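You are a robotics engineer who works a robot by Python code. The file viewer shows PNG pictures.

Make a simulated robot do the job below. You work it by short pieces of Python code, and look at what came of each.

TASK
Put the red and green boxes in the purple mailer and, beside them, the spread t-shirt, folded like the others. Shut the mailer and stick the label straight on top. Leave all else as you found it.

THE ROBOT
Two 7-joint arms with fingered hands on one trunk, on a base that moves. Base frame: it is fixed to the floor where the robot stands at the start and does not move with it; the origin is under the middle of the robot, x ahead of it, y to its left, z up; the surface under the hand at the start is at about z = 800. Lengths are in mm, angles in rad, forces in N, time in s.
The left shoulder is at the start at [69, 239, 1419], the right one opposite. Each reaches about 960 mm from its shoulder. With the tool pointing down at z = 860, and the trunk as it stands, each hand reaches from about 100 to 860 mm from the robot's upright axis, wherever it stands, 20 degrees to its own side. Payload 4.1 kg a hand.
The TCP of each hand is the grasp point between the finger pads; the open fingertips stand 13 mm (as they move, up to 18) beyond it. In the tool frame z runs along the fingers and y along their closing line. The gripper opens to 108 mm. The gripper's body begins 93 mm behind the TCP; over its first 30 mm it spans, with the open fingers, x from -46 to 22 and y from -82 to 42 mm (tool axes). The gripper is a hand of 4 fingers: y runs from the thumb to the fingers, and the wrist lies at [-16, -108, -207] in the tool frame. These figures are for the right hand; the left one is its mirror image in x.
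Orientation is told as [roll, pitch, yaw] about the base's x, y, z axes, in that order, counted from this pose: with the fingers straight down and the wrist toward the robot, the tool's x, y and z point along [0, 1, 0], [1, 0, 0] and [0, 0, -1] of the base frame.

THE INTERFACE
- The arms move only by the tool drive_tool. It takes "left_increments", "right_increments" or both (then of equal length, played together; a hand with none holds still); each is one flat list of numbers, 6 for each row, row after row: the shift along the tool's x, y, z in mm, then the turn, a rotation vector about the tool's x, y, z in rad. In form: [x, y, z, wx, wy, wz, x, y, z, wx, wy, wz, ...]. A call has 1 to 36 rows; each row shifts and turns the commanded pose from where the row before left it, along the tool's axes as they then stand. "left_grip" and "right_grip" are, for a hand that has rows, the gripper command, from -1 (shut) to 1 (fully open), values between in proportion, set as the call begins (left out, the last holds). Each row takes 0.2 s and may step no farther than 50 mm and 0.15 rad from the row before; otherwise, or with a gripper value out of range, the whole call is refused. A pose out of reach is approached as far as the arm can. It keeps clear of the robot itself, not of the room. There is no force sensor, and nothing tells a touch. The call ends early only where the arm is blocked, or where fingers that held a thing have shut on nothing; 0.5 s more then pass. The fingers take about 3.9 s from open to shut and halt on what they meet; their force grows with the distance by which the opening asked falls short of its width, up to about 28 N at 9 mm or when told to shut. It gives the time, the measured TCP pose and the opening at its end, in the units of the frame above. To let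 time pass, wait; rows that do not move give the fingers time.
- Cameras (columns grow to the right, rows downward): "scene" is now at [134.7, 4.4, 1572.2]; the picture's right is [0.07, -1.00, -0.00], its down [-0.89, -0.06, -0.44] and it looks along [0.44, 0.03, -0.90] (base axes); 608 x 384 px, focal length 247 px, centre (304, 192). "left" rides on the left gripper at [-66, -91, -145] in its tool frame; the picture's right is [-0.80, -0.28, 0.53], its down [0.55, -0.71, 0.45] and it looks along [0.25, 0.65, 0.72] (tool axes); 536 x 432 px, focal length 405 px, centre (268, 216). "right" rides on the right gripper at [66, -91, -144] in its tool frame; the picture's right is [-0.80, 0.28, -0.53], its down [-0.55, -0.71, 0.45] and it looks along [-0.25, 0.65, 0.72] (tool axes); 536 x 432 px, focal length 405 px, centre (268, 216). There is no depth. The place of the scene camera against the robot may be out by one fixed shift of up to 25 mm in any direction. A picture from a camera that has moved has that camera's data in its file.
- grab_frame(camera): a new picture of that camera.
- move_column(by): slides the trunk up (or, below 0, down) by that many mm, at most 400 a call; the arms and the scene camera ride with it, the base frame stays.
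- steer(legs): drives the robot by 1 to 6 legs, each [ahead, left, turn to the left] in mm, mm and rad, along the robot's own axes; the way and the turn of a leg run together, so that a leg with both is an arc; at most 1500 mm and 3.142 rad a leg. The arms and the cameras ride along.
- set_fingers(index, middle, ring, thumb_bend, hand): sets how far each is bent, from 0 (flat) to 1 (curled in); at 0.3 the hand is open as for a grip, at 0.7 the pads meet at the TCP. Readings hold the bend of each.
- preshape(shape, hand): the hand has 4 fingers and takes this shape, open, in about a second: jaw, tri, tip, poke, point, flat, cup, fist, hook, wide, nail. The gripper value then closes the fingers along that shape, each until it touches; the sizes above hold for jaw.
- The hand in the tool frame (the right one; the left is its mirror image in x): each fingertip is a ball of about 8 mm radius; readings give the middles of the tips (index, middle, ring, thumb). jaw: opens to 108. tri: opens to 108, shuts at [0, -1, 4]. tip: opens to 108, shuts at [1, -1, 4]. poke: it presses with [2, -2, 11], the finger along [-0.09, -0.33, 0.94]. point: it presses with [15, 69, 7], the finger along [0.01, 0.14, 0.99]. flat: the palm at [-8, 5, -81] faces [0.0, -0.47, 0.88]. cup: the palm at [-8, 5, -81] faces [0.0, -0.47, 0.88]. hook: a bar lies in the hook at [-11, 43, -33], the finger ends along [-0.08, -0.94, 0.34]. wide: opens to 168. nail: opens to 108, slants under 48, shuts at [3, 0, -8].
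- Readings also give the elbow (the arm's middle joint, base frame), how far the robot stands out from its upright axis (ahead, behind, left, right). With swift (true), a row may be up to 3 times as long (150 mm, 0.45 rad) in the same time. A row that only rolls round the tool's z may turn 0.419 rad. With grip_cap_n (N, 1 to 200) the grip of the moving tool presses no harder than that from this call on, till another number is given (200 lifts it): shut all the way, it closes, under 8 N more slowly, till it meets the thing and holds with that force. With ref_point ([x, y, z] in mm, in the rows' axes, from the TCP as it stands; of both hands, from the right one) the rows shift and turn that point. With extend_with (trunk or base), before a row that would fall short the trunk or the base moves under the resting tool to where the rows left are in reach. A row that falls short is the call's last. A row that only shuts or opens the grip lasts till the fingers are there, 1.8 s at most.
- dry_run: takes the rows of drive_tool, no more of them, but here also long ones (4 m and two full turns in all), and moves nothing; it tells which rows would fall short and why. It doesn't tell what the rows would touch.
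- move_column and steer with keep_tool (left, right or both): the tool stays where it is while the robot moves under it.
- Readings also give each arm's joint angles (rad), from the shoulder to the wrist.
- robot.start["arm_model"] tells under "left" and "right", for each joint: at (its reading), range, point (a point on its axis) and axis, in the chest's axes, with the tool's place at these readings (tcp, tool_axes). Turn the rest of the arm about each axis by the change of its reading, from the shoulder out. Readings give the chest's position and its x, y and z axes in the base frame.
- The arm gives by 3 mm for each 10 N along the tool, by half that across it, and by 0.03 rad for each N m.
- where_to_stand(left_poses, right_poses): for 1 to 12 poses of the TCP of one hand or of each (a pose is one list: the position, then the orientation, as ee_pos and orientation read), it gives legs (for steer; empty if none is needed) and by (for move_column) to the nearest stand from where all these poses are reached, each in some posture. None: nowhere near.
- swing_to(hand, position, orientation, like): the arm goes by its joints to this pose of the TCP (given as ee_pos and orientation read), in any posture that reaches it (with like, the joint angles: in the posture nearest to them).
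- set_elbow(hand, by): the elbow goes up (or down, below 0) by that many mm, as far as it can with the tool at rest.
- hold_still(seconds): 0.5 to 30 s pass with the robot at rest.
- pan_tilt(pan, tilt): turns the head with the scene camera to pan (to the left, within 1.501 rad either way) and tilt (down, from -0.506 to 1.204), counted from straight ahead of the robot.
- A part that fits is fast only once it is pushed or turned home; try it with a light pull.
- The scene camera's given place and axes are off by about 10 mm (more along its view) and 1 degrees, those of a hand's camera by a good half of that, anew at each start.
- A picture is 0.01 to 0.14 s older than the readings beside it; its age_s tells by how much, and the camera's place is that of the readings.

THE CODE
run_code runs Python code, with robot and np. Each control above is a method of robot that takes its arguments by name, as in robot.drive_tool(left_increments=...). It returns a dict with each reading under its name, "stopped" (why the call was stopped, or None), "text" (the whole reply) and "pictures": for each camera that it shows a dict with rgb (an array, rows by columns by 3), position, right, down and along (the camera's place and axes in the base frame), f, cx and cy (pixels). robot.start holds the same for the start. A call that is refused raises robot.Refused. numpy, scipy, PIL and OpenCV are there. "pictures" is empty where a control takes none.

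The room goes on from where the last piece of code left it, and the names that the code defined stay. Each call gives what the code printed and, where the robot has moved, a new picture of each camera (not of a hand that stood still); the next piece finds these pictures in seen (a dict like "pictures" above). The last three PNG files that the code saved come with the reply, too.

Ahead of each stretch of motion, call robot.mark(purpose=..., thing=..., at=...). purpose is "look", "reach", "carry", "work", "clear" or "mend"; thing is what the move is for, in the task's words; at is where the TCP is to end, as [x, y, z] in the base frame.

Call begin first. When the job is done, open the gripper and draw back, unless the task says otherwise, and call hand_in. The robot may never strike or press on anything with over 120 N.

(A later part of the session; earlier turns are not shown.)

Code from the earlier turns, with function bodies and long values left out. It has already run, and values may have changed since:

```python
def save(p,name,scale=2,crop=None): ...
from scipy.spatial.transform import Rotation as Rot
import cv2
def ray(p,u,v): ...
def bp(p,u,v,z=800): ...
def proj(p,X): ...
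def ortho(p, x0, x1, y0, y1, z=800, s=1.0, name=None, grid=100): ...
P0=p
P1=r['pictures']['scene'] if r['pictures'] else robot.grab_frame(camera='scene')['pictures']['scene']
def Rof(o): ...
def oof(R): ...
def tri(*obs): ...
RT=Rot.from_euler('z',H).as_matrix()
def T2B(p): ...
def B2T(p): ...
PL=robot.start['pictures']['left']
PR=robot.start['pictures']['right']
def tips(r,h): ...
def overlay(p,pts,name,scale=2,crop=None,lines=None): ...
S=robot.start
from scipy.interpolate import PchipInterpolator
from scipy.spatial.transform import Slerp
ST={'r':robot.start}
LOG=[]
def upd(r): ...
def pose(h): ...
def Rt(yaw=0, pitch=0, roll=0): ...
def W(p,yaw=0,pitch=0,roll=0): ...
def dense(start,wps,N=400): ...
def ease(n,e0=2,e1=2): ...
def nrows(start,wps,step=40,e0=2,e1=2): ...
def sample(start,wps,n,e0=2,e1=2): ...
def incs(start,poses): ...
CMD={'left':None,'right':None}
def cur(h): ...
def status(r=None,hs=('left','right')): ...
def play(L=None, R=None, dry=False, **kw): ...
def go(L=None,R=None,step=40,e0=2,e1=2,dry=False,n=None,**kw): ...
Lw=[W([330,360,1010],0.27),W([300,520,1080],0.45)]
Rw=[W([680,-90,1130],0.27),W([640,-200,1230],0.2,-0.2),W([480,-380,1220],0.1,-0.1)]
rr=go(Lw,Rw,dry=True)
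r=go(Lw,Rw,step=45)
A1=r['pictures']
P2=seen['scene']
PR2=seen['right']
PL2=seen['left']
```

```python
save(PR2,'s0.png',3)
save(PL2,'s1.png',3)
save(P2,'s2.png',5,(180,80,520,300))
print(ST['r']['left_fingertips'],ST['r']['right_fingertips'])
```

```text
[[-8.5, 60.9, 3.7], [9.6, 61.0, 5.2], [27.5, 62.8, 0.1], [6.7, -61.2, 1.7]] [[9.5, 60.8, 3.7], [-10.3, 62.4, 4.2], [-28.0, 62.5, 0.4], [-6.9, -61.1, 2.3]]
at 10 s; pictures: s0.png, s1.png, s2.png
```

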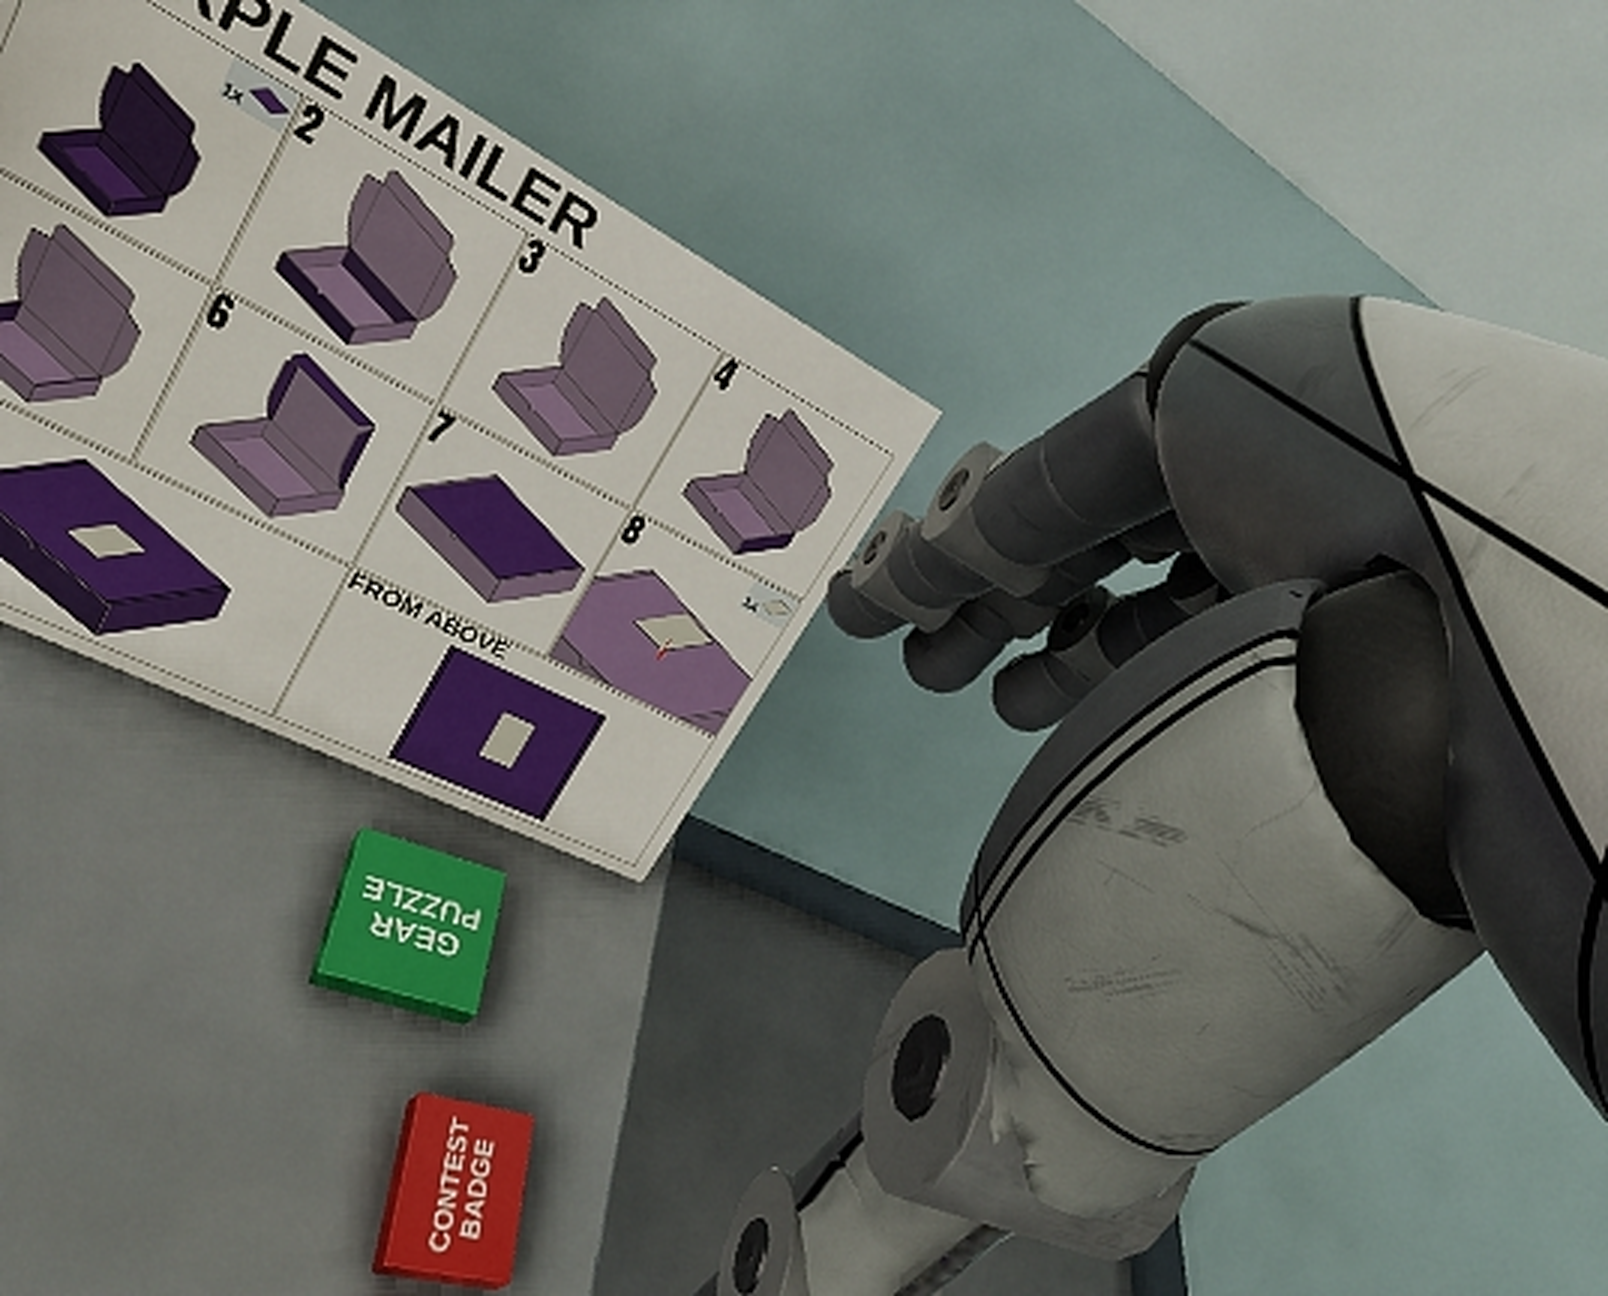

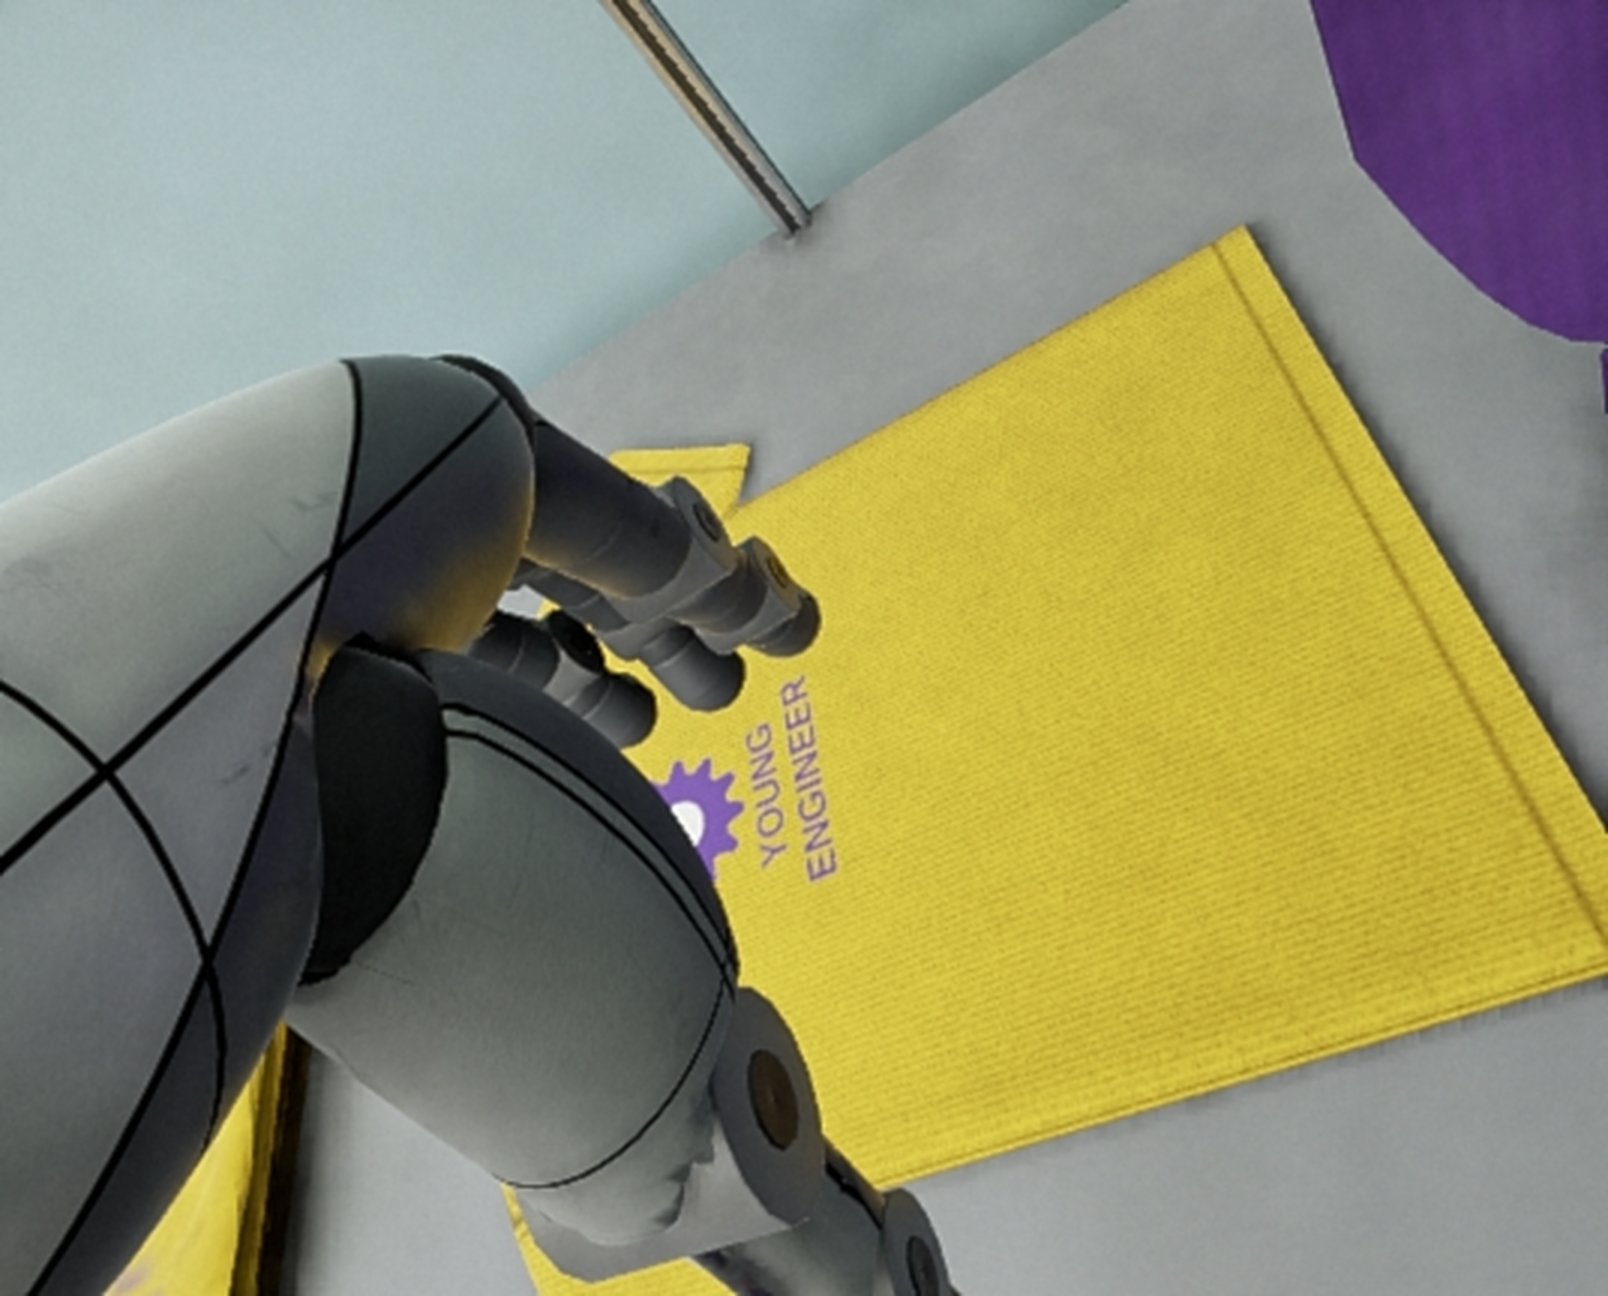

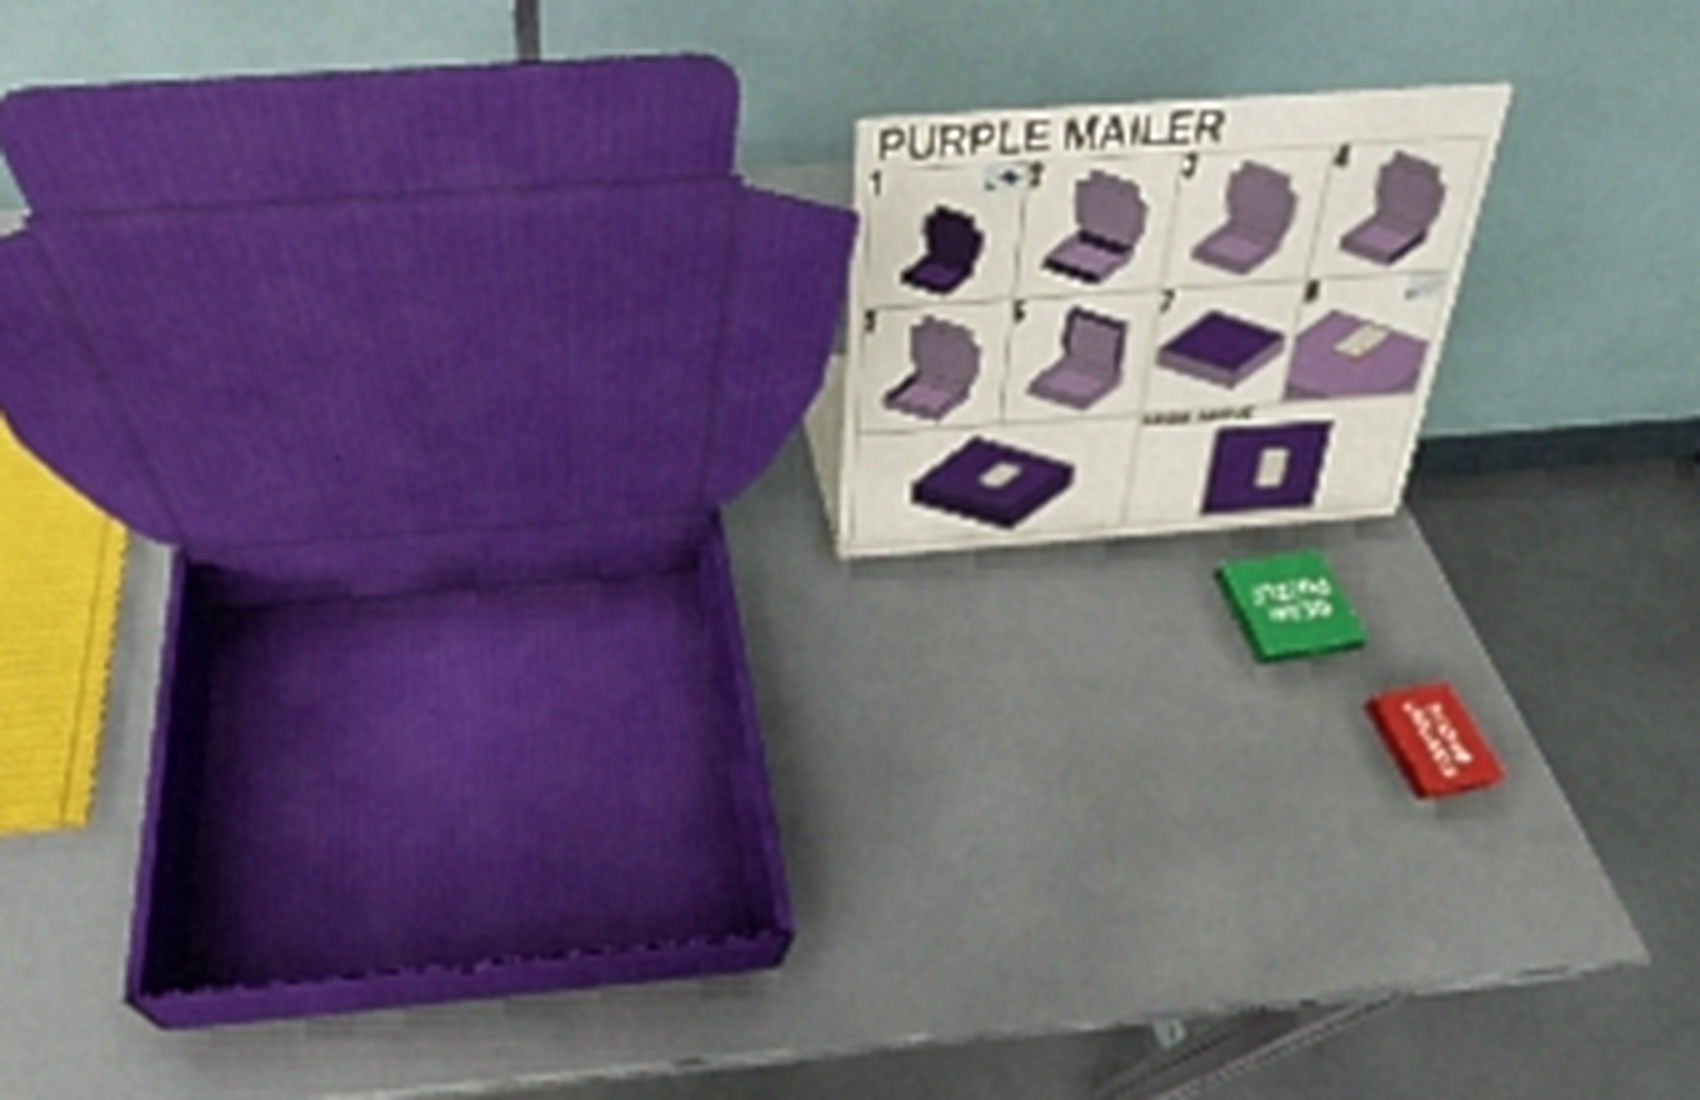

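```python
from scipy.optimize import least_squares
VIEWS={}
def addview(name,p,cam,stand,r):
    VIEWS[name]=dict(p=p,cam=cam,stand=stand,r=r,head=r['robot x, y, heading'][2],xy=np.array(r['robot x, y, heading'][:2]))
r2=ST['r']
addview('P0',P0,'scene',0,S);addview('P1',P1,'scene',0,S);addview('PL',PL,'left',0,S);addview('PR',PR,'right',0,S)
addview('P2',P2,'scene',1,r2);addview('PL2',PL2,'left',1,r2);addview('PR2',PR2,'right',1,r2)
OBS=[]; KOBS=[]
def ob(view,scale,off,sig=0.6,**k):
    for n,(u,v) in k.items(): OBS.append((view,n,u/scale+off[0],v/scale+off[1],sig))
def kob(view,X,u,v,sig): KOBS.append((view,np.array(X),u,v,sig))
ob('P0',3,(0,0),postL=(745,243),tFL=(376,143),lft=(707,308),rft=(1327,480),lcl=(780,298),lcr=(1250,427),mNL=(686,762),mNR=(1077,905),mFR=(1145,607))
ob('P0',6,(390,130),cBL=(85,547),cBR=(955,820),aTL=(722,604),aTR=(916,662),aBR=(820,757),aBL=(637,697),gFL=(636,785),gFR=(795,822),gNR=(817,988),gNL=(640,940),rFL=(786,1070),rFR=(912,1098))
ob('P0',6,(20,70),sF1=(1100,104),sF2=(1184,203),gear=(908,422),sN1=(570,803),sN2=(797,762),sN3=(812,698))
ob('P1',3,(0,0),cTR=(1030,307),cBL=(803,711),rft=(706,549),mFL=(314,972),mFR=(718,735))
ob('P2',5,(180,80),cTR=(1511,84),cBR=(1395,515),cBL=(838,558),aTL=(1218,428),aTR=(1333,421),aBR=(1315,506),aBL=(1201,514),gFL=(1225,557),gFR=(1321,549),gNR=(1366,641),gNL=(1265,651),rFL=(1377,691),rFR=(1447,682),rNR=(1504,777),rNL=(1432,788),rft=(858,213),lcr=(741,177),lcl=(28,215),mFR=(720,510),mFL=(174,547),mNL=(124,999),mNR=(793,936))
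ob('P2',3,(0,0),postL=(487,375),sF1=(352,434),sF2=(415,464),gear=(301,611),sN1=(166,871),sN2=(299,797),sN3=(298,763),lft=(488,404),tFL=(22,398))
ob('PR2',3,(0,0),cTR=(942,411),cBR=(640,882),aTL=(452,645),aTR=(606,717),aBR=(544,819),aBL=(389,756),gFL=(361,828),gFR=(506,872),gNR=(473,1007),gNL=(319,962),rFL=(419,1092),rFR=(534,1113),rNR=(510,1282),rNL=(383,1265))
ob('PL2',3,(0,0),postL=(797,235),sF2=(750,446),gear=(684,823),mFL=(1600,351))
ob('PL',2,(0,0),mFL=(694,465))
tl,tr=tips(r2,'left'),tips(r2,'right')
for i,(u,v) in enumerate([(864,602),(942,654),(1030,693)]): kob('PR2',tr[i],u/3,v/3,1.0)
for i,(u,v) in enumerate([(783,620),(705,672),(618,710)]): kob('PL2',tl[i],u/3,v/3,1.0)
kob('P2',tl[0],293/3,577/3,1);kob('P2',tl[3],234/3,735/3,1);kob('P2',tr[0],1657/3,428/3,1);kob('P2',tr[3],1778/3,612/3,1.2)
ONTABLE={'postL':0,'tFL':0,'cBL':0,'cBR':0,'sF1':2,'sF2':2,'gear':2,'sN1':2,'sN2':2,'sN3':2}
CAL={'scene':np.zeros(9),'left':np.zeros(9),'right':np.zeros(9)}
def corr(p,c,head,so=None,xy=None):
    M=np.c_[p['right'],p['down'],p['along']]
    U,_,Vt=np.linalg.svd(M); M=U@Vt
    pos=np.array(p['position'])+M@c[:3]+Rot.from_euler('z',head).as_matrix()@c[6:9]
    M=M@Rot.from_rotvec(c[3:6]).as_matrix()
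    if so is not None:
        Z=Rot.from_euler('z',so[2]).as_matrix(); o=np.r_[xy,0]
        pos=Z@(pos-o)+o+np.r_[so[:2],0]; M=Z@M
    q=dict(p); q.update(position=pos,right=M[:,0],down=M[:,1],along=M[:,2]); return q
LM={}
def BA(ref,verbose=True):
    global ZT,SO
    names=sorted({o[1] for o in OBS}); stands=sorted({v['stand'] for v in VIEWS.values()})
    X0=[]
    for n in names:
        if n in LM: X0.append(LM[n]); continue
        oo=[(corr(VIEWS[v]['p'],CAL[VIEWS[v]['cam']],VIEWS[v]['head']),u,w) for v,m,u,w,s in OBS if m==n]
        X0.append(tri(*oo)[0] if len(oo)>1 and n not in ONTABLE else bp(*oo[0]))
    x0=np.r_[CAL['scene'],CAL['left'][:6],CAL['right'][:6],800,np.zeros(3*len(stands)),np.ravel(X0)]
    def unpack(x):
        c={'scene':x[:9],'left':np.r_[x[9:15],0,0,0],'right':np.r_[x[15:21],0,0,0]}
        so=dict(zip(stands,x[22:22+3*len(stands)].reshape(-1,3)))
        return c,x[21],so,dict(zip(names,x[22+3*len(stands):].reshape(-1,3)))
    def res(x,parts=False):
        c,zt,so,X=unpack(x)
        V={k:corr(v['p'],c[v['cam']],v['head'],so[v['stand']],v['xy']) for k,v in VIEWS.items()}
        V0={k:corr(v['p'],c[v['cam']],v['head']) for k,v in VIEWS.items()}
        a=[(proj(V[v],X[n])[0]-[u,w])/s for v,n,u,w,s in OBS]
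        b=[(proj(V0[v],Xk)[0]-[u,w])/s for v,Xk,u,w,s in KOBS]
        if parts: return a,b
        pr=[c['scene']/np.array([7,7,12,.012,.012,.012,13,13,13]),c['left'][:6]/np.array([4,4,7,.007,.007,.007]),c['right'][:6]/np.array([4,4,7,.007,.007,.007]),[(zt-ZP[0])/ZP[1]]]
        pr+=[so[s]/(np.array([.01,.01,1e-5]) if s==ref else np.array([8,8,.015])) for s in stands]
        pr+=[[(X[n][2]-zt-dz)/1.5] for n,dz in ONTABLE.items() if n in X]
        return np.concatenate(a+b+pr)
    sol=least_squares(res,x0,loss='soft_l1',f_scale=2,x_scale='jac')
    c,ZT,SO,X=unpack(sol.x); CAL.update(c); LM.update(X)
    a,b=res(sol.x,True)
    if verbose:
        for k in c: print(k,c[k][:3],np.degrees(c[k][3:6]).round(2).tolist(),c[k][6:])
        print('table z',ZT,{k:np.round(v,4).tolist() for k,v in SO.items()})
        print('rms',np.sqrt(np.mean(np.square(a))),'big',[(o[0],o[1],e.round(1).tolist()) for o,e in zip(OBS,a) if np.abs(e).max()>2])
        print('known',[(o[0],e.round(1).tolist()) for o,e in zip(KOBS,b)])
ZP=[800,10]
BA(1)
for n in sorted(LM): print(n,B2T(LM[n]))
```

```text
scene [-3.7  0.9 23.4] [0.23, 0.52, -0.43] [-10.9   3.2 -11.6]
left [ -2.7  -4.2 -10.5] [0.05, -0.54, 0.01] [0. 0. 0.]
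right [-2.  -1.2 -1. ] [0.14, 0.17, 0.08] [0. 0. 0.]
table z 805.7658224878662 {0: [1.7001, 4.0846, 0.0039], 1: [-0.0, -0.0, -0.0]}
rms 0.6065111080843175 big [('P0', 'mFR', [-0.2, 2.1]), ('P0', 'gNL', [0.8, -2.0]), ('P2', 'gFL', [-0.4, 2.4])]
known [('PR2', [-1.1, -1.0]), ('PR2', [1.0, -0.0]), ('PR2', [0.0, 1.1]), ('PL2', [-1.9, 0.0]), ('PL2', [0.9, 1.0]), ('PL2', [0.5, -1.0]), ('P2', [-0.3, 1.1]), ('P2', [0.4, -0.2]), ('P2', [0.2, -0.1]), ('P2', [0.4, -0.8])]
aBL [ 492.4 -431.   815. ]
aBR [ 493.5 -517.1  814.7]
aTL [ 526.  -430.9  873.5]
aTR [ 527.9 -517.3  871.1]
cBL [ 484.8 -162.2  805.8]
cBR [ 486.2 -582.1  806.1]
cTR [ 641.1 -582.8 1062.5]
gFL [ 448.2 -431.   816.7]
gFR [ 456.9 -506.   813.1]
gNL [ 379.6 -436.1  813.5]
gNR [ 381.2 -507.4  818.9]
gear [508.2 693.1 808.3]
lcl [ 486.   275.8 1153.1]
lcr [ 490.1  -59.  1148.9]
lft [ 487.2  342.6 1120.6]
mFL [480.8 287.6 879. ]
mFR [477.5 -68.9 885.3]
mNL [199.3 284.6 875.6]
mNR [204.4 -74.2 860.3]
postL [890.3 572.1 804.9]
rFL [ 339.4 -495.8  815.8]
rFR [ 347.3 -551.3  811.5]
rNL [ 270.  -502.   817.7]
rNR [ 278.1 -559.9  807.9]
rft [ 482.6 -119.1 1129. ]
sF1 [788.3 725.1 807.7]
sF2 [727.4 626.4 808.1]
sN1 [227.  722.9 807.7]
sN2 [288.1 624.1 807.7]
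sN3 [324.1 638.1 807.7]
tFL [ 896.1 1197.7  805.7]
at 10 s; pictures: none, as the robot has not moved
```

```python
AM=robot.start['arm_model']
def chest(r=None):
    r=r or ST['r']; return np.array(r['chest position'],float),np.array(r['chest axes'],float).T
def fk(h,q,ch=None,full=False):
    m=AM[h]; R=np.eye(3); t=np.zeros(3); pts=[];axs=[]
    for i in range(7):
        a=np.array(m['axis'][i]);a=a/np.linalg.norm(a); p=np.array(m['point'][i])
        pts.append(R@p+t); axs.append(R@a)
        Ri=Rot.from_rotvec(a*(q[i]-m['at'][i])).as_matrix()
        t=R@(p-Ri@p)+t; R=R@Ri
    c,C=ch or chest()
    P=c+C@(R@np.array(m['tcp'])+t); Q=C@R@np.array(m['tool_axes']).T
    if full: return P,Q,np.array(pts)@C.T+c,np.array(axs)@C.T
    return P,Q
for h in ('left','right'):
    P,Q,pts,_=fk(h,r2[h+'_joint angles'],full=True); print(P-pose(h)[0],Rot.from_matrix(Q.T@pose(h)[1]).magnitude(),pts[3],r2[h+'_elbow'])
QN=np.array([0.25,0.55,-0.6,1.9,0.1,-1.3,0.8])
def ik(h,P,Q,q0,ch=None,wq=3.0,qn=None):
    lo,hi=np.array(AM[h]['range']).T; lo=lo+0.05;hi=hi-0.05
    qn=np.array(q0 if qn is None else qn)
    def f(q):
        p,R=fk(h,q,ch); return np.r_[p-P,300*Rot.from_matrix(R@Q.T).as_rotvec(),wq*(q-qn)]
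    s=least_squares(f,np.clip(q0,lo+1e-4,hi-1e-4),bounds=(lo,hi))
    return s.x,np.linalg.norm(s.fun[:6])
def cam(h,P,Q):
    p=(PL2 if h=='left' else PR2); p=corr(p,CAL[h],0); P2_,Q2=np.array(r2[h+'_ee_pos']),Rof(r2[h+'_orientation'])
    D=Q@Q2.T; q=dict(p); q.update(position=P+D@(p['position']-P2_),right=D@p['right'],down=D@p['down'],along=D@p['along']); return q
for w in [W([330,-470,1000]),W([415,-465,900]),W([415,-465,815]),W([385,0,815]),W([305,-525,815]),W([280,0,815])]:
    q,e=ik('right',*w,QN); print(B2T(w[0]),q.round(2).tolist(),round(e,1),B2T(fk('right',q,full=True)[2][3]))
    print('   ',proj(cam('right',*w),[LM[k] for k in ('gFL','gFR','gNR','gNL','rFL','rNR')]).round(0).tolist())
```

```text
[-2.6  1.1  1.6] 0.0032447518760248028 [  37.5  532.1 1115.5] [39.0, 532.0, 1115.0]
[-2.9  1.4  1.9] 0.003827566153586347 [-256.8 -427.1 1654. ] [-254.0, -428.0, 1654.0]
[ 330. -470. 1000.] [-0.3, 1.02, -0.03, 2.05, 0.7, -0.92, 0.43] 0.1 [-118.8 -511.7 1223.4]
    [[168.0, 233.0], [235.0, 268.0], [211.0, 335.0], [136.0, 298.0], [177.0, 376.0], [211.0, 494.0]]
[ 415. -465.  900.] [0.01, 0.96, -0.39, 1.65, 0.63, -0.71, 0.46] 0.1 [ -24.  -493.4 1191.2]
    [[172.0, 269.0], [269.0, 317.0], [239.0, 433.0], [121.0, 380.0], [189.0, 513.0], [248.0, 728.0]]
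[ 415. -465.  815.] [0.08, 0.88, -0.55, 1.4, 0.58, -0.51, 0.47] 0.1 [  -2.5 -469.8 1166.1]
    [[238.0, 205.0], [354.0, 274.0], [340.0, 419.0], [185.0, 343.0], [288.0, 532.0], [392.0, 858.0]]
[385.  -0. 815.] [0.16, 0.2, -0.88, 1.54, -0.31, -1.11, 1.06] 0.0 [  23.5 -235.8 1047.2]
    [[719.0, 499.0], [754.0, 519.0], [817.0, 642.0], [760.0, 614.0], [839.0, 721.0], [927.0, 887.0]]
[ 305. -525.  815.] [-0.16, 1.07, -0.58, 1.5, 0.52, -0.29, 0.62] 0.1 [ -79.4 -514.3 1220.3]
    [[217.0, 27.0], [311.0, 100.0], [290.0, 166.0], [174.0, 92.0], [246.0, 209.0], [312.0, 397.0]]
[280.   0. 815.] [-0.05, 0.25, -0.97, 1.73, -0.47, -1.16, 1.11] 0.1 [ -61.5 -256.1 1041.8]
    [[671.0, 374.0], [703.0, 399.0], [747.0, 482.0], [699.0, 453.0], [760.0, 533.0], [824.0, 653.0]]
at 10 s; pictures: none, as the robot has not moved
```

```python
w=W([355,-468,950])
qg,e=ik('right',*w,QN); q0=np.array(ST['r']['right_joint angles']); print(qg.round(2).tolist(),e)
for t in np.linspace(0,1,9):
    P,Q,pts,_=fk('right',q0+(qg-q0)*t,full=True); print(round(t,2),B2T(P),np.round(oof(RT.T@Q),2).tolist(),'elb',B2T(pts[3]),'wr',B2T(pts[5]))
print(proj(cam('right',*w),[LM[k] for k in ('gFL','gFR','gNR','gNL','rFL','rNR')]).round(0).tolist())
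```

```text
[-0.2, 1.04, -0.23, 1.9, 0.63, -0.78, 0.5] 0.0736284935347487
0.0 [ 230.6 -439.3 1222.8] [-0.0, -0.1, -0.16] elb [-133.5 -480.1 1654. ] wr [ 100.5 -434.  1417.4]
0.12 [ 278.7 -436.  1198.1] [-0.07, -0.12, -0.02] elb [ -89.  -513.2 1618.9] wr [ 146.6 -435.1 1391.5]
0.25 [ 323.3 -427.6 1171.4] [-0.11, -0.14, 0.08] elb [ -53.4 -539.2 1572.2] wr [ 187.7 -431.5 1362.2]
0.38 [ 361.1 -419.  1143.5] [-0.14, -0.15, 0.15] elb [ -29.  -557.3 1516.8] wr [ 222.  -426.4 1331.7]
0.5 [ 389.3 -414.8 1114.2] [-0.15, -0.16, 0.17] elb [ -16.9 -566.9 1455.7] wr [ 248.5 -423.8 1301.1]
0.62 [ 405.6 -418.3 1081.8] [-0.14, -0.15, 0.16] elb [ -17.5 -567.6 1392.4] wr [ 266.4 -427.1 1269.9]
0.75 [ 407.  -430.1 1044.3] [-0.11, -0.12, 0.12] elb [ -30.4 -559.  1330.2] wr [ 273.8 -438.4 1236.7]
0.88 [ 390.8 -448.1 1000.2] [-0.07, -0.07, 0.06] elb [ -54.4 -541.  1272. ] wr [ 268.3 -458.1 1199.6]
1.0 [ 355. -468.  950.] [-0.0, 0.0, -0.0] elb [ -87.5 -513.9 1220.6] wr [ 246.8 -484.1 1157. ]
[[179.0, 230.0], [255.0, 271.0], [229.0, 351.0], [142.0, 307.0], [192.0, 401.0], [234.0, 544.0]]
at 10 s; pictures: none, as the robot has not moved
```

```python
robot.mark(purpose="reach",thing="green box",at=T2B([415,-465,815]).tolist())
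r=upd(robot.swing_to(hand='right',position=w[0].tolist(),orientation=oof(w[1]).tolist(),like=qg.tolist())); status()
def grab(c): return robot.grab_frame(camera=c)['pictures'][c]
PR3=grab('right'); r3=ST['r']
save(PR3,'s0.png',4,(0,100,330,432))
```

```text
t 12.8 stopped None base [-110.0, 87.8, -0.268] chest z 1419.8
left T [ 296.8  475.6 1079.8] rpy [-0.003, -0.002, 0.183] w 107.6 elb [-105.   521.9 1116. ] q [-0.201, 0.641, 0.08, 2.454, 0.417, -1.564, 0.538]
right T [ 355.4 -468.3  950.3] rpy [0.0, -0.002, -0.0] w 108.0 elb [ -89.3 -513.4 1222. ] q [-0.208, 1.044, -0.22, 1.911, 0.628, -0.78, 0.503]
at 13 s; pictures: scene, right, s0.png
```

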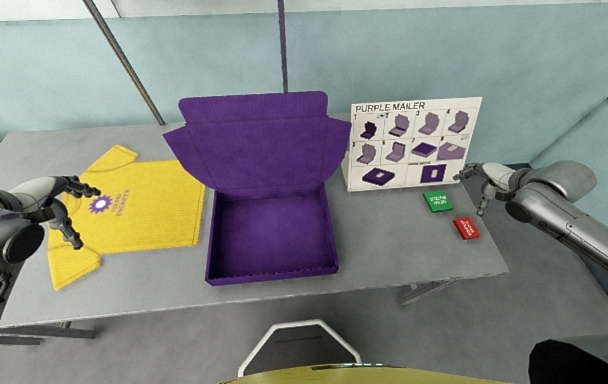

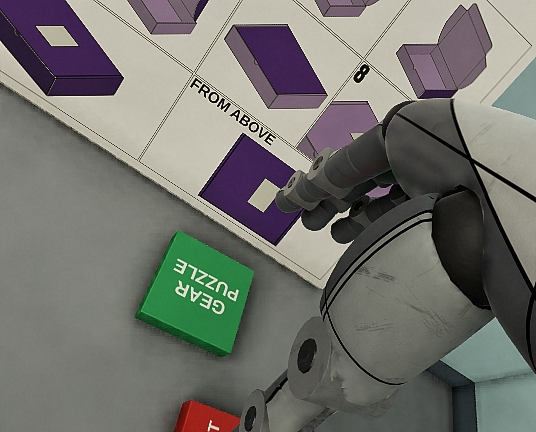

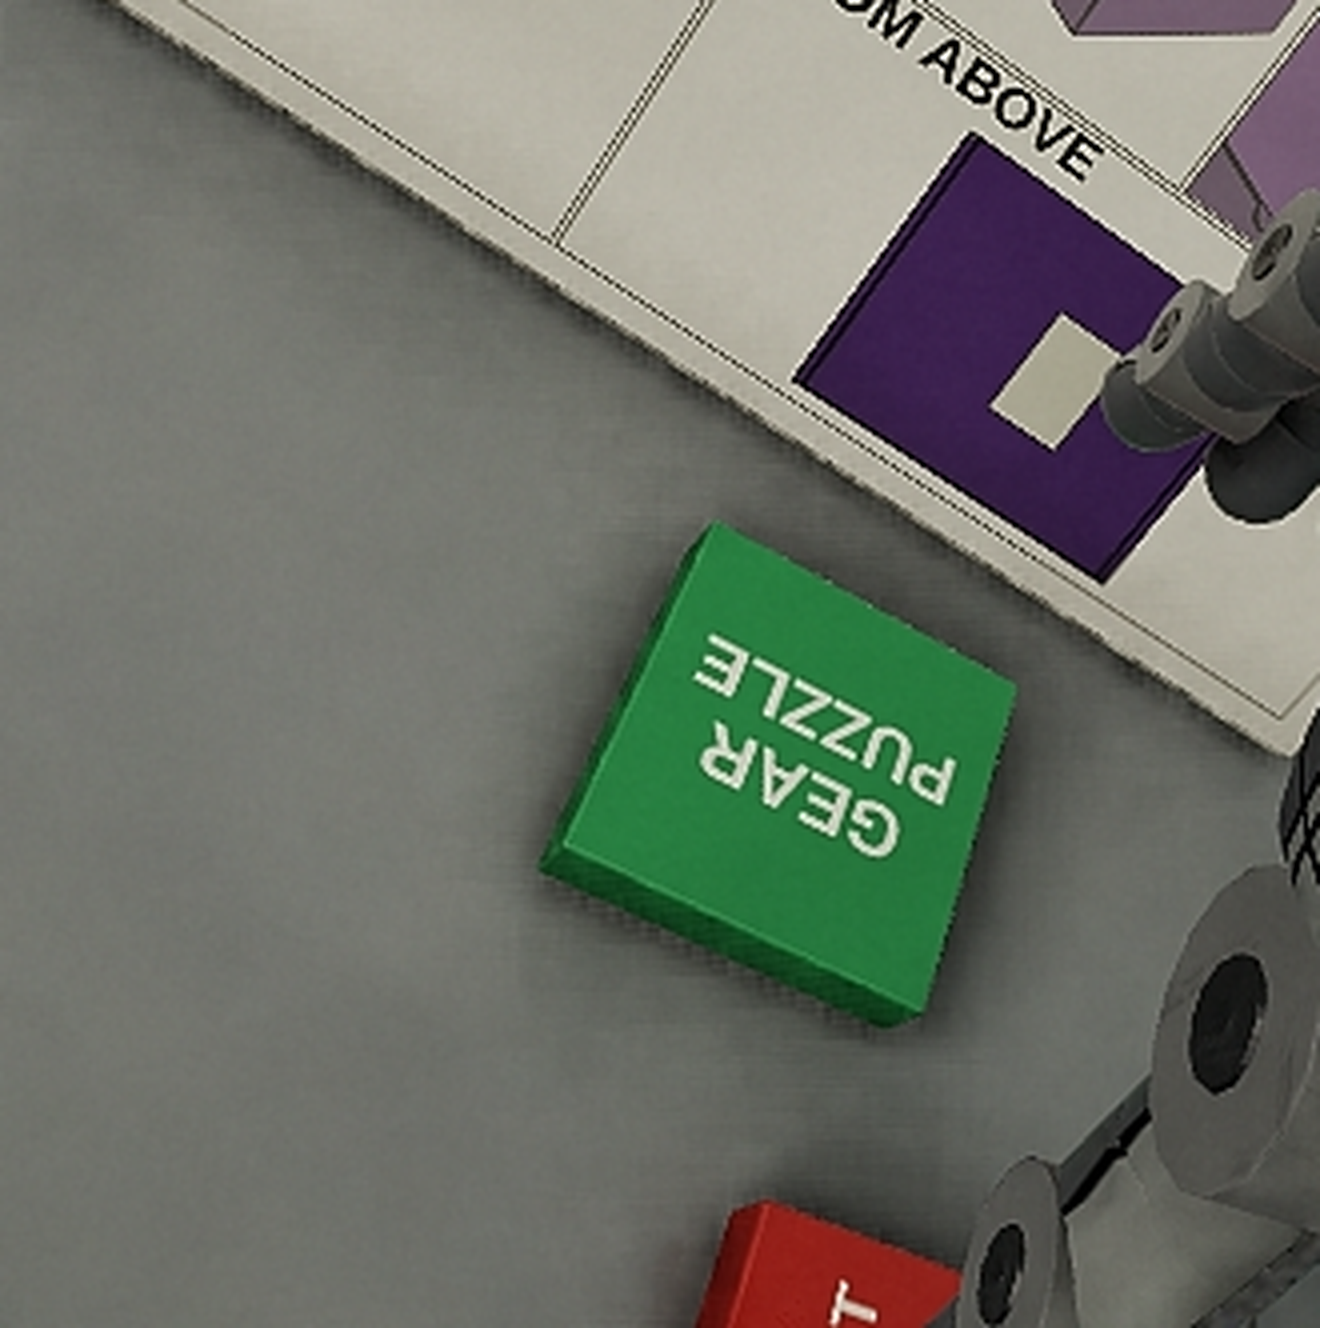

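```python
addview('PR3',PR3,'right',1,r3)
ob('PR3',4,(0,100),sig=0.4,gFL=(716,520),gFR=(1018,685),gNR=(922,1014),gNL=(566,845),gNLb=(539,869),gNRb=(887,1030),gFLb=(689,549),rFL=(768,1200),rFLb=(731,1213),aTL=(971,130),aBL=(792,380),aBR=(1104,584),cBR=(1292,757))
ob('PR2',3,(0,0),gNLb=(309,982),gNRb=(463,1022),rFLb=(407,1101),rNLb=(373,1271))
ONTABLE.update(gNLb=0,gNRb=0,gFLb=0,rFLb=0,rNLb=0)
BA(1)
for n in sorted(LM): 
    if n[0] in 'grm': print(n,B2T(LM[n]))
def cv(name):
    v=VIEWS[name]; return corr(v['p'],CAL[v['cam']],v['head'],SO[v['stand']],v['xy'])
# label place on the card
Hm=cv2.getPerspectiveTransform(np.float32([[971,130],[792,380],[1104,584],proj(cv('PR3'),LM['aTR'])[0]*4-[0,400]]),np.float32([[0,0],[0,280],[358,280],[358,0]]))
print(cv2.perspectiveTransform(np.float32([[[1063,312],[989,407],[1055,451]]]),Hm))
```

```text
scene [-3.8  1.2 23.5] [0.24, 0.52, -0.46] [-10.7   2.9 -11.3]
left [ -2.7  -4.2 -10.5] [0.06, -0.55, 0.01] [0. 0. 0.]
right [-2.2 -1.3 -0.3] [0.13, 0.23, 0.27] [0. 0. 0.]
table z 806.0978498972316 {0: [1.6914, 3.953, 0.004], 1: [-0.0, -0.0, -0.0]}
rms 0.6658390991094213 big [('P0', 'mFR', [-0.2, 2.1]), ('PR2', 'gNR', [1.1, 3.1]), ('PR2', 'gNL', [-0.1, 4.1])]
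known [('PR2', [-1.2, -1.0]), ('PR2', [1.0, -0.0]), ('PR2', [0.2, 1.0]), ('PL2', [-1.9, 0.1]), ('PL2', [0.9, 1.0]), ('PL2', [0.5, -1.0]), ('P2', [-0.3, 1.1]), ('P2', [0.4, -0.3]), ('P2', [0.2, 0.1]), ('P2', [0.3, -0.7])]
gFL [ 449.1 -431.2  817.8]
gFLb [ 447.5 -430.7  806.1]
gFR [ 457.3 -505.9  813.8]
gNL [ 379.1 -437.5  811.2]
gNLb [ 374.8 -436.2  806.1]
gNR [ 381.2 -509.4  817.3]
gNRb [ 379.8 -508.4  806.1]
gear [508.  692.8 808.6]
mFL [480.8 287.6 878.9]
mFR [477.7 -69.  885.4]
mNL [199.3 284.4 875.4]
mNR [204.7 -74.5 860.1]
rFL [ 340.3 -495.1  816.9]
rFLb [ 338.9 -493.6  805.8]
rFR [ 347.4 -550.5  812.9]
rNL [ 270.3 -501.   819.5]
rNLb [ 270.4 -501.4  806.1]
rNR [ 278.2 -558.5  810. ]
rft [ 482.7 -119.1 1129.3]
[[[159.4  81.9]
  [158.9 195.8]
  [234.5 195. ]]]
at 13 s; pictures: none, as the robot has not moved
```

```python
def height(p,top,bot,z0):
    B=bp(p,*bot,z0); o,d=ray(p,*top); t=((B-o)[:2]@d[:2])/(d[:2]@d[:2]); return (o+d*t)[2]-z0
c=cv('PR3')
print([height(c,(a/4,b/4+100),(e/4,f/4+100),ZT) for (a,b),(e,f) in [((566,845),(539,869)),((922,1014),(887,1030)),((716,520),(689,549)),((768,1200),(731,1213))]])
G=np.array([B2T(bp(c,a/4,b/4+100,ZT+14)) for a,b in [(716,520),(1018,685),(922,1014),(566,845)]]); print(G,G.mean(0))
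def gv(wd): return float(np.clip(wd/54-1,-1,1))
gc=G.mean(0); yaw=0.075
tg=gc+np.array([-np.sin(yaw),np.cos(yaw),0])*6
r=go(R=[W([tg[0]-3,tg[1],870],yaw),W([tg[0],tg[1],826],yaw)],step=28,e1=3,right_grip=gv(94)); status(hs=['right'])
print(r['right_fingertips'],B2T(tips(r,'right').T).T)
```

```text
[np.float64(15.119492167722342), np.float64(14.248849636725595), np.float64(14.23164661768999), np.float64(15.933020462784839)]
[[ 447.7 -431.   820.1]
 [ 452.9 -503.5  820.1]
 [ 379.9 -508.5  820.1]
 [ 375.3 -436.4  820.1]] [ 413.9 -469.8  820.1]
t 14.8 stopped None base [-110.0, 87.8, -0.268] chest z 1419.8
right T [ 413.6 -463.7  825.6] rpy [0.0, 0.0, 0.076] w 94.3 elb [ -11.6 -468.  1162. ] q [0.045, 0.862, -0.442, 1.452, 0.695, -0.565, 0.251]
[[8.8, 54.3, 4.4], [-10.1, 53.3, 4.0], [-26.9, 55.3, 0.1], [-5.7, -54.2, 2.7]] [[ 467.  -450.8  821.2]
 [ 467.5 -469.7  821.6]
 [ 470.7 -486.3  825.5]
 [ 360.  -473.5  822.9]]
at 15 s; pictures: scene, right
```

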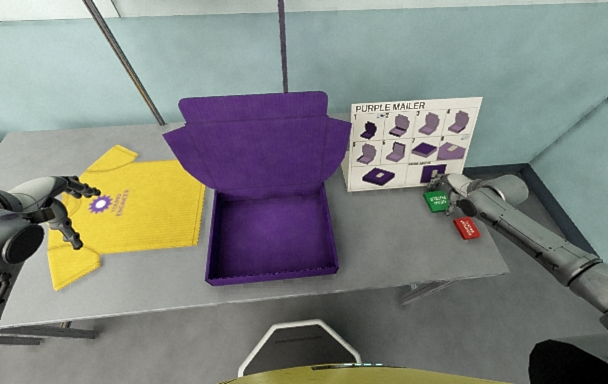

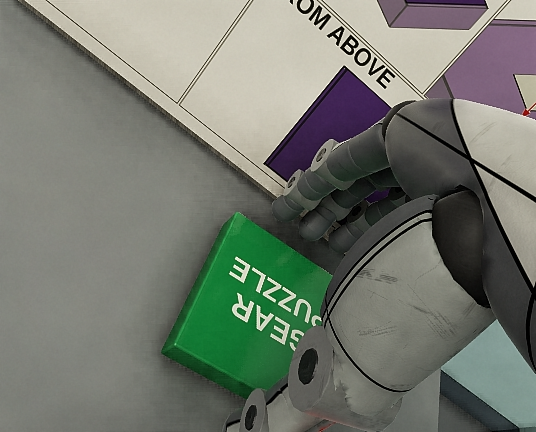

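```python
PR4=seen['right']; r4=ST['r']
save(PR4,'s0.png',6,(140,150,380,432))
```

```text
at 15 s; pictures: s0.png
```

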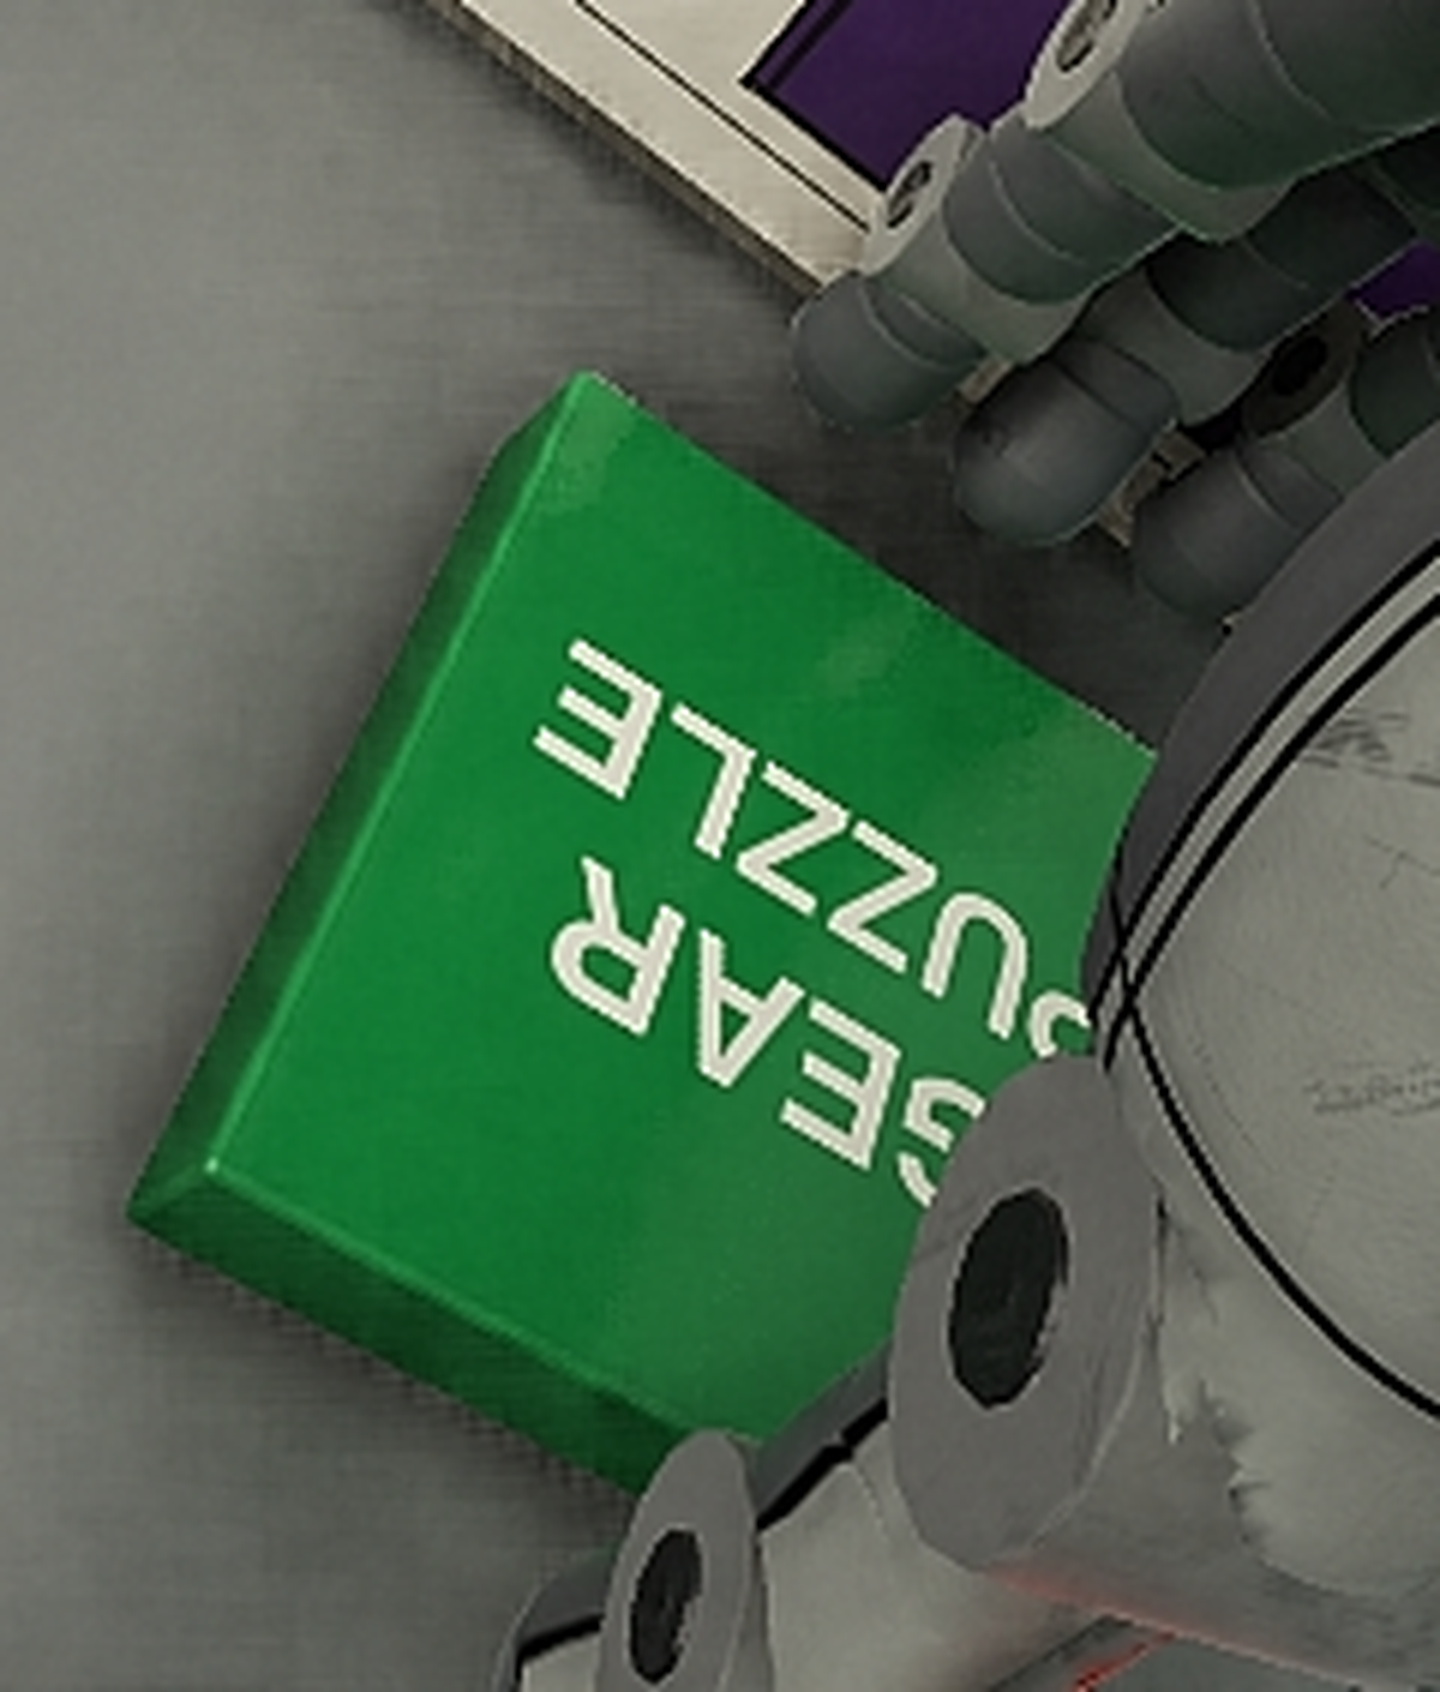

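```python
addview('PR4',PR4,'right',1,r4)
OBS[:]=[o for o in OBS if not (o[0]=='PR2' and o[1] in('gNL','gNR'))]
ob('PR4',6,(140,150),sig=0.5,gFL=(585,368),gNL=(211,1167),gNLb=(124,1213),gFLb=(497,450),aBL=(738,83),gE=(626,800),gR=(643,1036))
ob('PR3',4,(0,100),sig=0.4,gE=(741,698),gR=(741,791))
tr=tips(r4,'right')
for i,(u,v) in enumerate([(868,358),(1030,470),(1210,545)]): kob('PR4',tr[i],u/6+140,v/6+150,1.0)
BA(1)
for n in sorted(LM): 
    if n[0] in 'g': print(n,B2T(LM[n]))
```

```text
scene [-3.2  0.4 22.3] [0.26, 0.43, -0.46] [-10.8   2.7 -13.2]
left [-2.  -4.9 -9.3] [-0.12, -0.75, -0.02] [0. 0. 0.]
right [-2.  -0.8 -0.7] [0.28, 0.13, 0.18] [0. 0. 0.]
table z 800.3869375814952 {0: [2.1235, 3.9705, 0.0037], 1: [-0.0, -0.0, -0.0]}
rms 0.5851270685856046 big [('P0', 'mFR', [-0.2, 2.1]), ('P2', 'gFL', [-0.5, 2.1]), ('PR2', 'cBR', [2.2, -0.5])]
known [('PR2', [-0.7, -0.9]), ('PR2', [1.4, 0.1]), ('PR2', [0.6, 1.2]), ('PL2', [-1.8, -0.0]), ('PL2', [1.0, 1.0]), ('PL2', [0.4, -1.1]), ('P2', [-0.1, 1.0]), ('P2', [0.6, -0.4]), ('P2', [0.6, -0.0]), ('P2', [0.8, -0.7]), ('PR4', [-0.4, -0.5]), ('PR4', [0.0, 0.9]), ('PR4', [-1.2, -0.8])]
gE [ 425.2 -454.1  804.7]
gFL [ 449.9 -430.6  816.5]
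gFLb [ 451.3 -430.7  799.2]
gFR [ 458.4 -505.8  812.3]
gNL [ 379.3 -437.6  809.6]
gNLb [ 377.3 -436.3  799.6]
gNR [ 383.6 -511.6  811.4]
gNRb [ 382.  -510.   800.7]
gR [ 403.7 -460.8  812.9]
gear [511.4 698.6 802.9]
at 15 s; pictures: none, as the robot has not moved
```

```python
r=go(R=[W([416,-465,814],yaw)],n=2,e0=0,e1=1); status(hs=['right']); print(r['right_fingertips'],r['right_bend'])
def grip(h,wd,n=1,**kw):
    hs=[h] if isinstance(h,str) else h
    a={}
    for k in hs: a[k+'_increments']=[0.0]*(6*n); a[k+'_grip']=gv(wd)
    return upd(robot.drive_tool(**a,**kw))
r=grip('right',55,grip_cap_n=14); status(hs=['right']); print(r['right_fingertips'],r['right_bend'])
```

```text
t 15.5 stopped None base [-110.0, 87.8, -0.268] chest z 1419.7
right T [ 416.1 -464.3  814.2] rpy [0.002, 0.0, 0.076] w 94.3 elb [  -5.6 -463.3 1158. ] q [0.063, 0.846, -0.457, 1.408, 0.703, -0.541, 0.23]
[[8.8, 54.3, 4.4], [-10.1, 53.3, 4.0], [-26.9, 55.3, 0.1], [-5.7, -54.2, 2.7]] [0.35, 0.35, 0.35, 0.35]
t 17.0 stopped None base [-110.0, 87.8, -0.268] chest z 1419.7
right T [ 415.8 -464.7  814.2] rpy [-0.0, -0.002, 0.075] w 69.1 elb [  -5.6 -463.3 1158. ] q [0.061, 0.846, -0.456, 1.407, 0.703, -0.541, 0.23]
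[[9.0, 42.4, 5.0], [-10.0, 41.4, 4.2], [-27.0, 43.9, -0.3], [-5.1, -44.7, 2.7]] [0.45, 0.44, 0.44, 0.44]
at 17 s; pictures: scene, right
```

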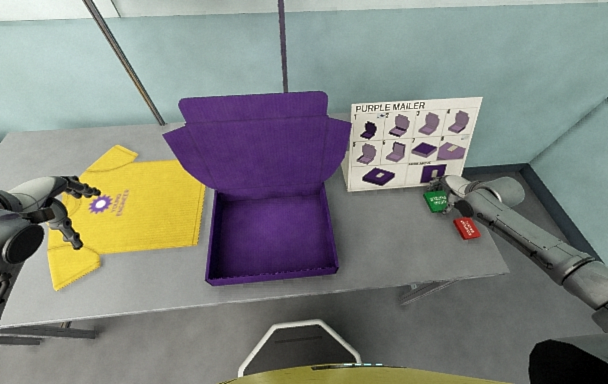

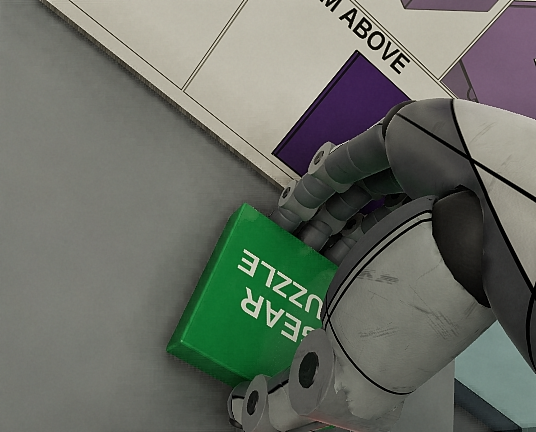

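```python
robot.mark(purpose="carry",thing="green box",at=T2B([385,5,818]).tolist())
r=go(R=[W([412,-462,860],yaw),W([385,-330,930],0.05),W([380,-90,940],0.0),W([382,2,905],0.0)],step=40); status(hs=['right'])
PR5=grab('right'); r5=ST['r']; save(PR5,'s0.png',3)
```

```text
t 21.5 stopped None base [-110.0, 87.8, -0.268] chest z 1419.3
right T [382.    1.1 905. ] rpy [0.002, 0.004, -0.004] w 69.5 elb [  36.8 -249.2 1052. ] q [0.185, 0.236, -0.876, 1.827, -0.237, -1.384, 0.986]
at 21 s; pictures: scene, right, s0.png
```

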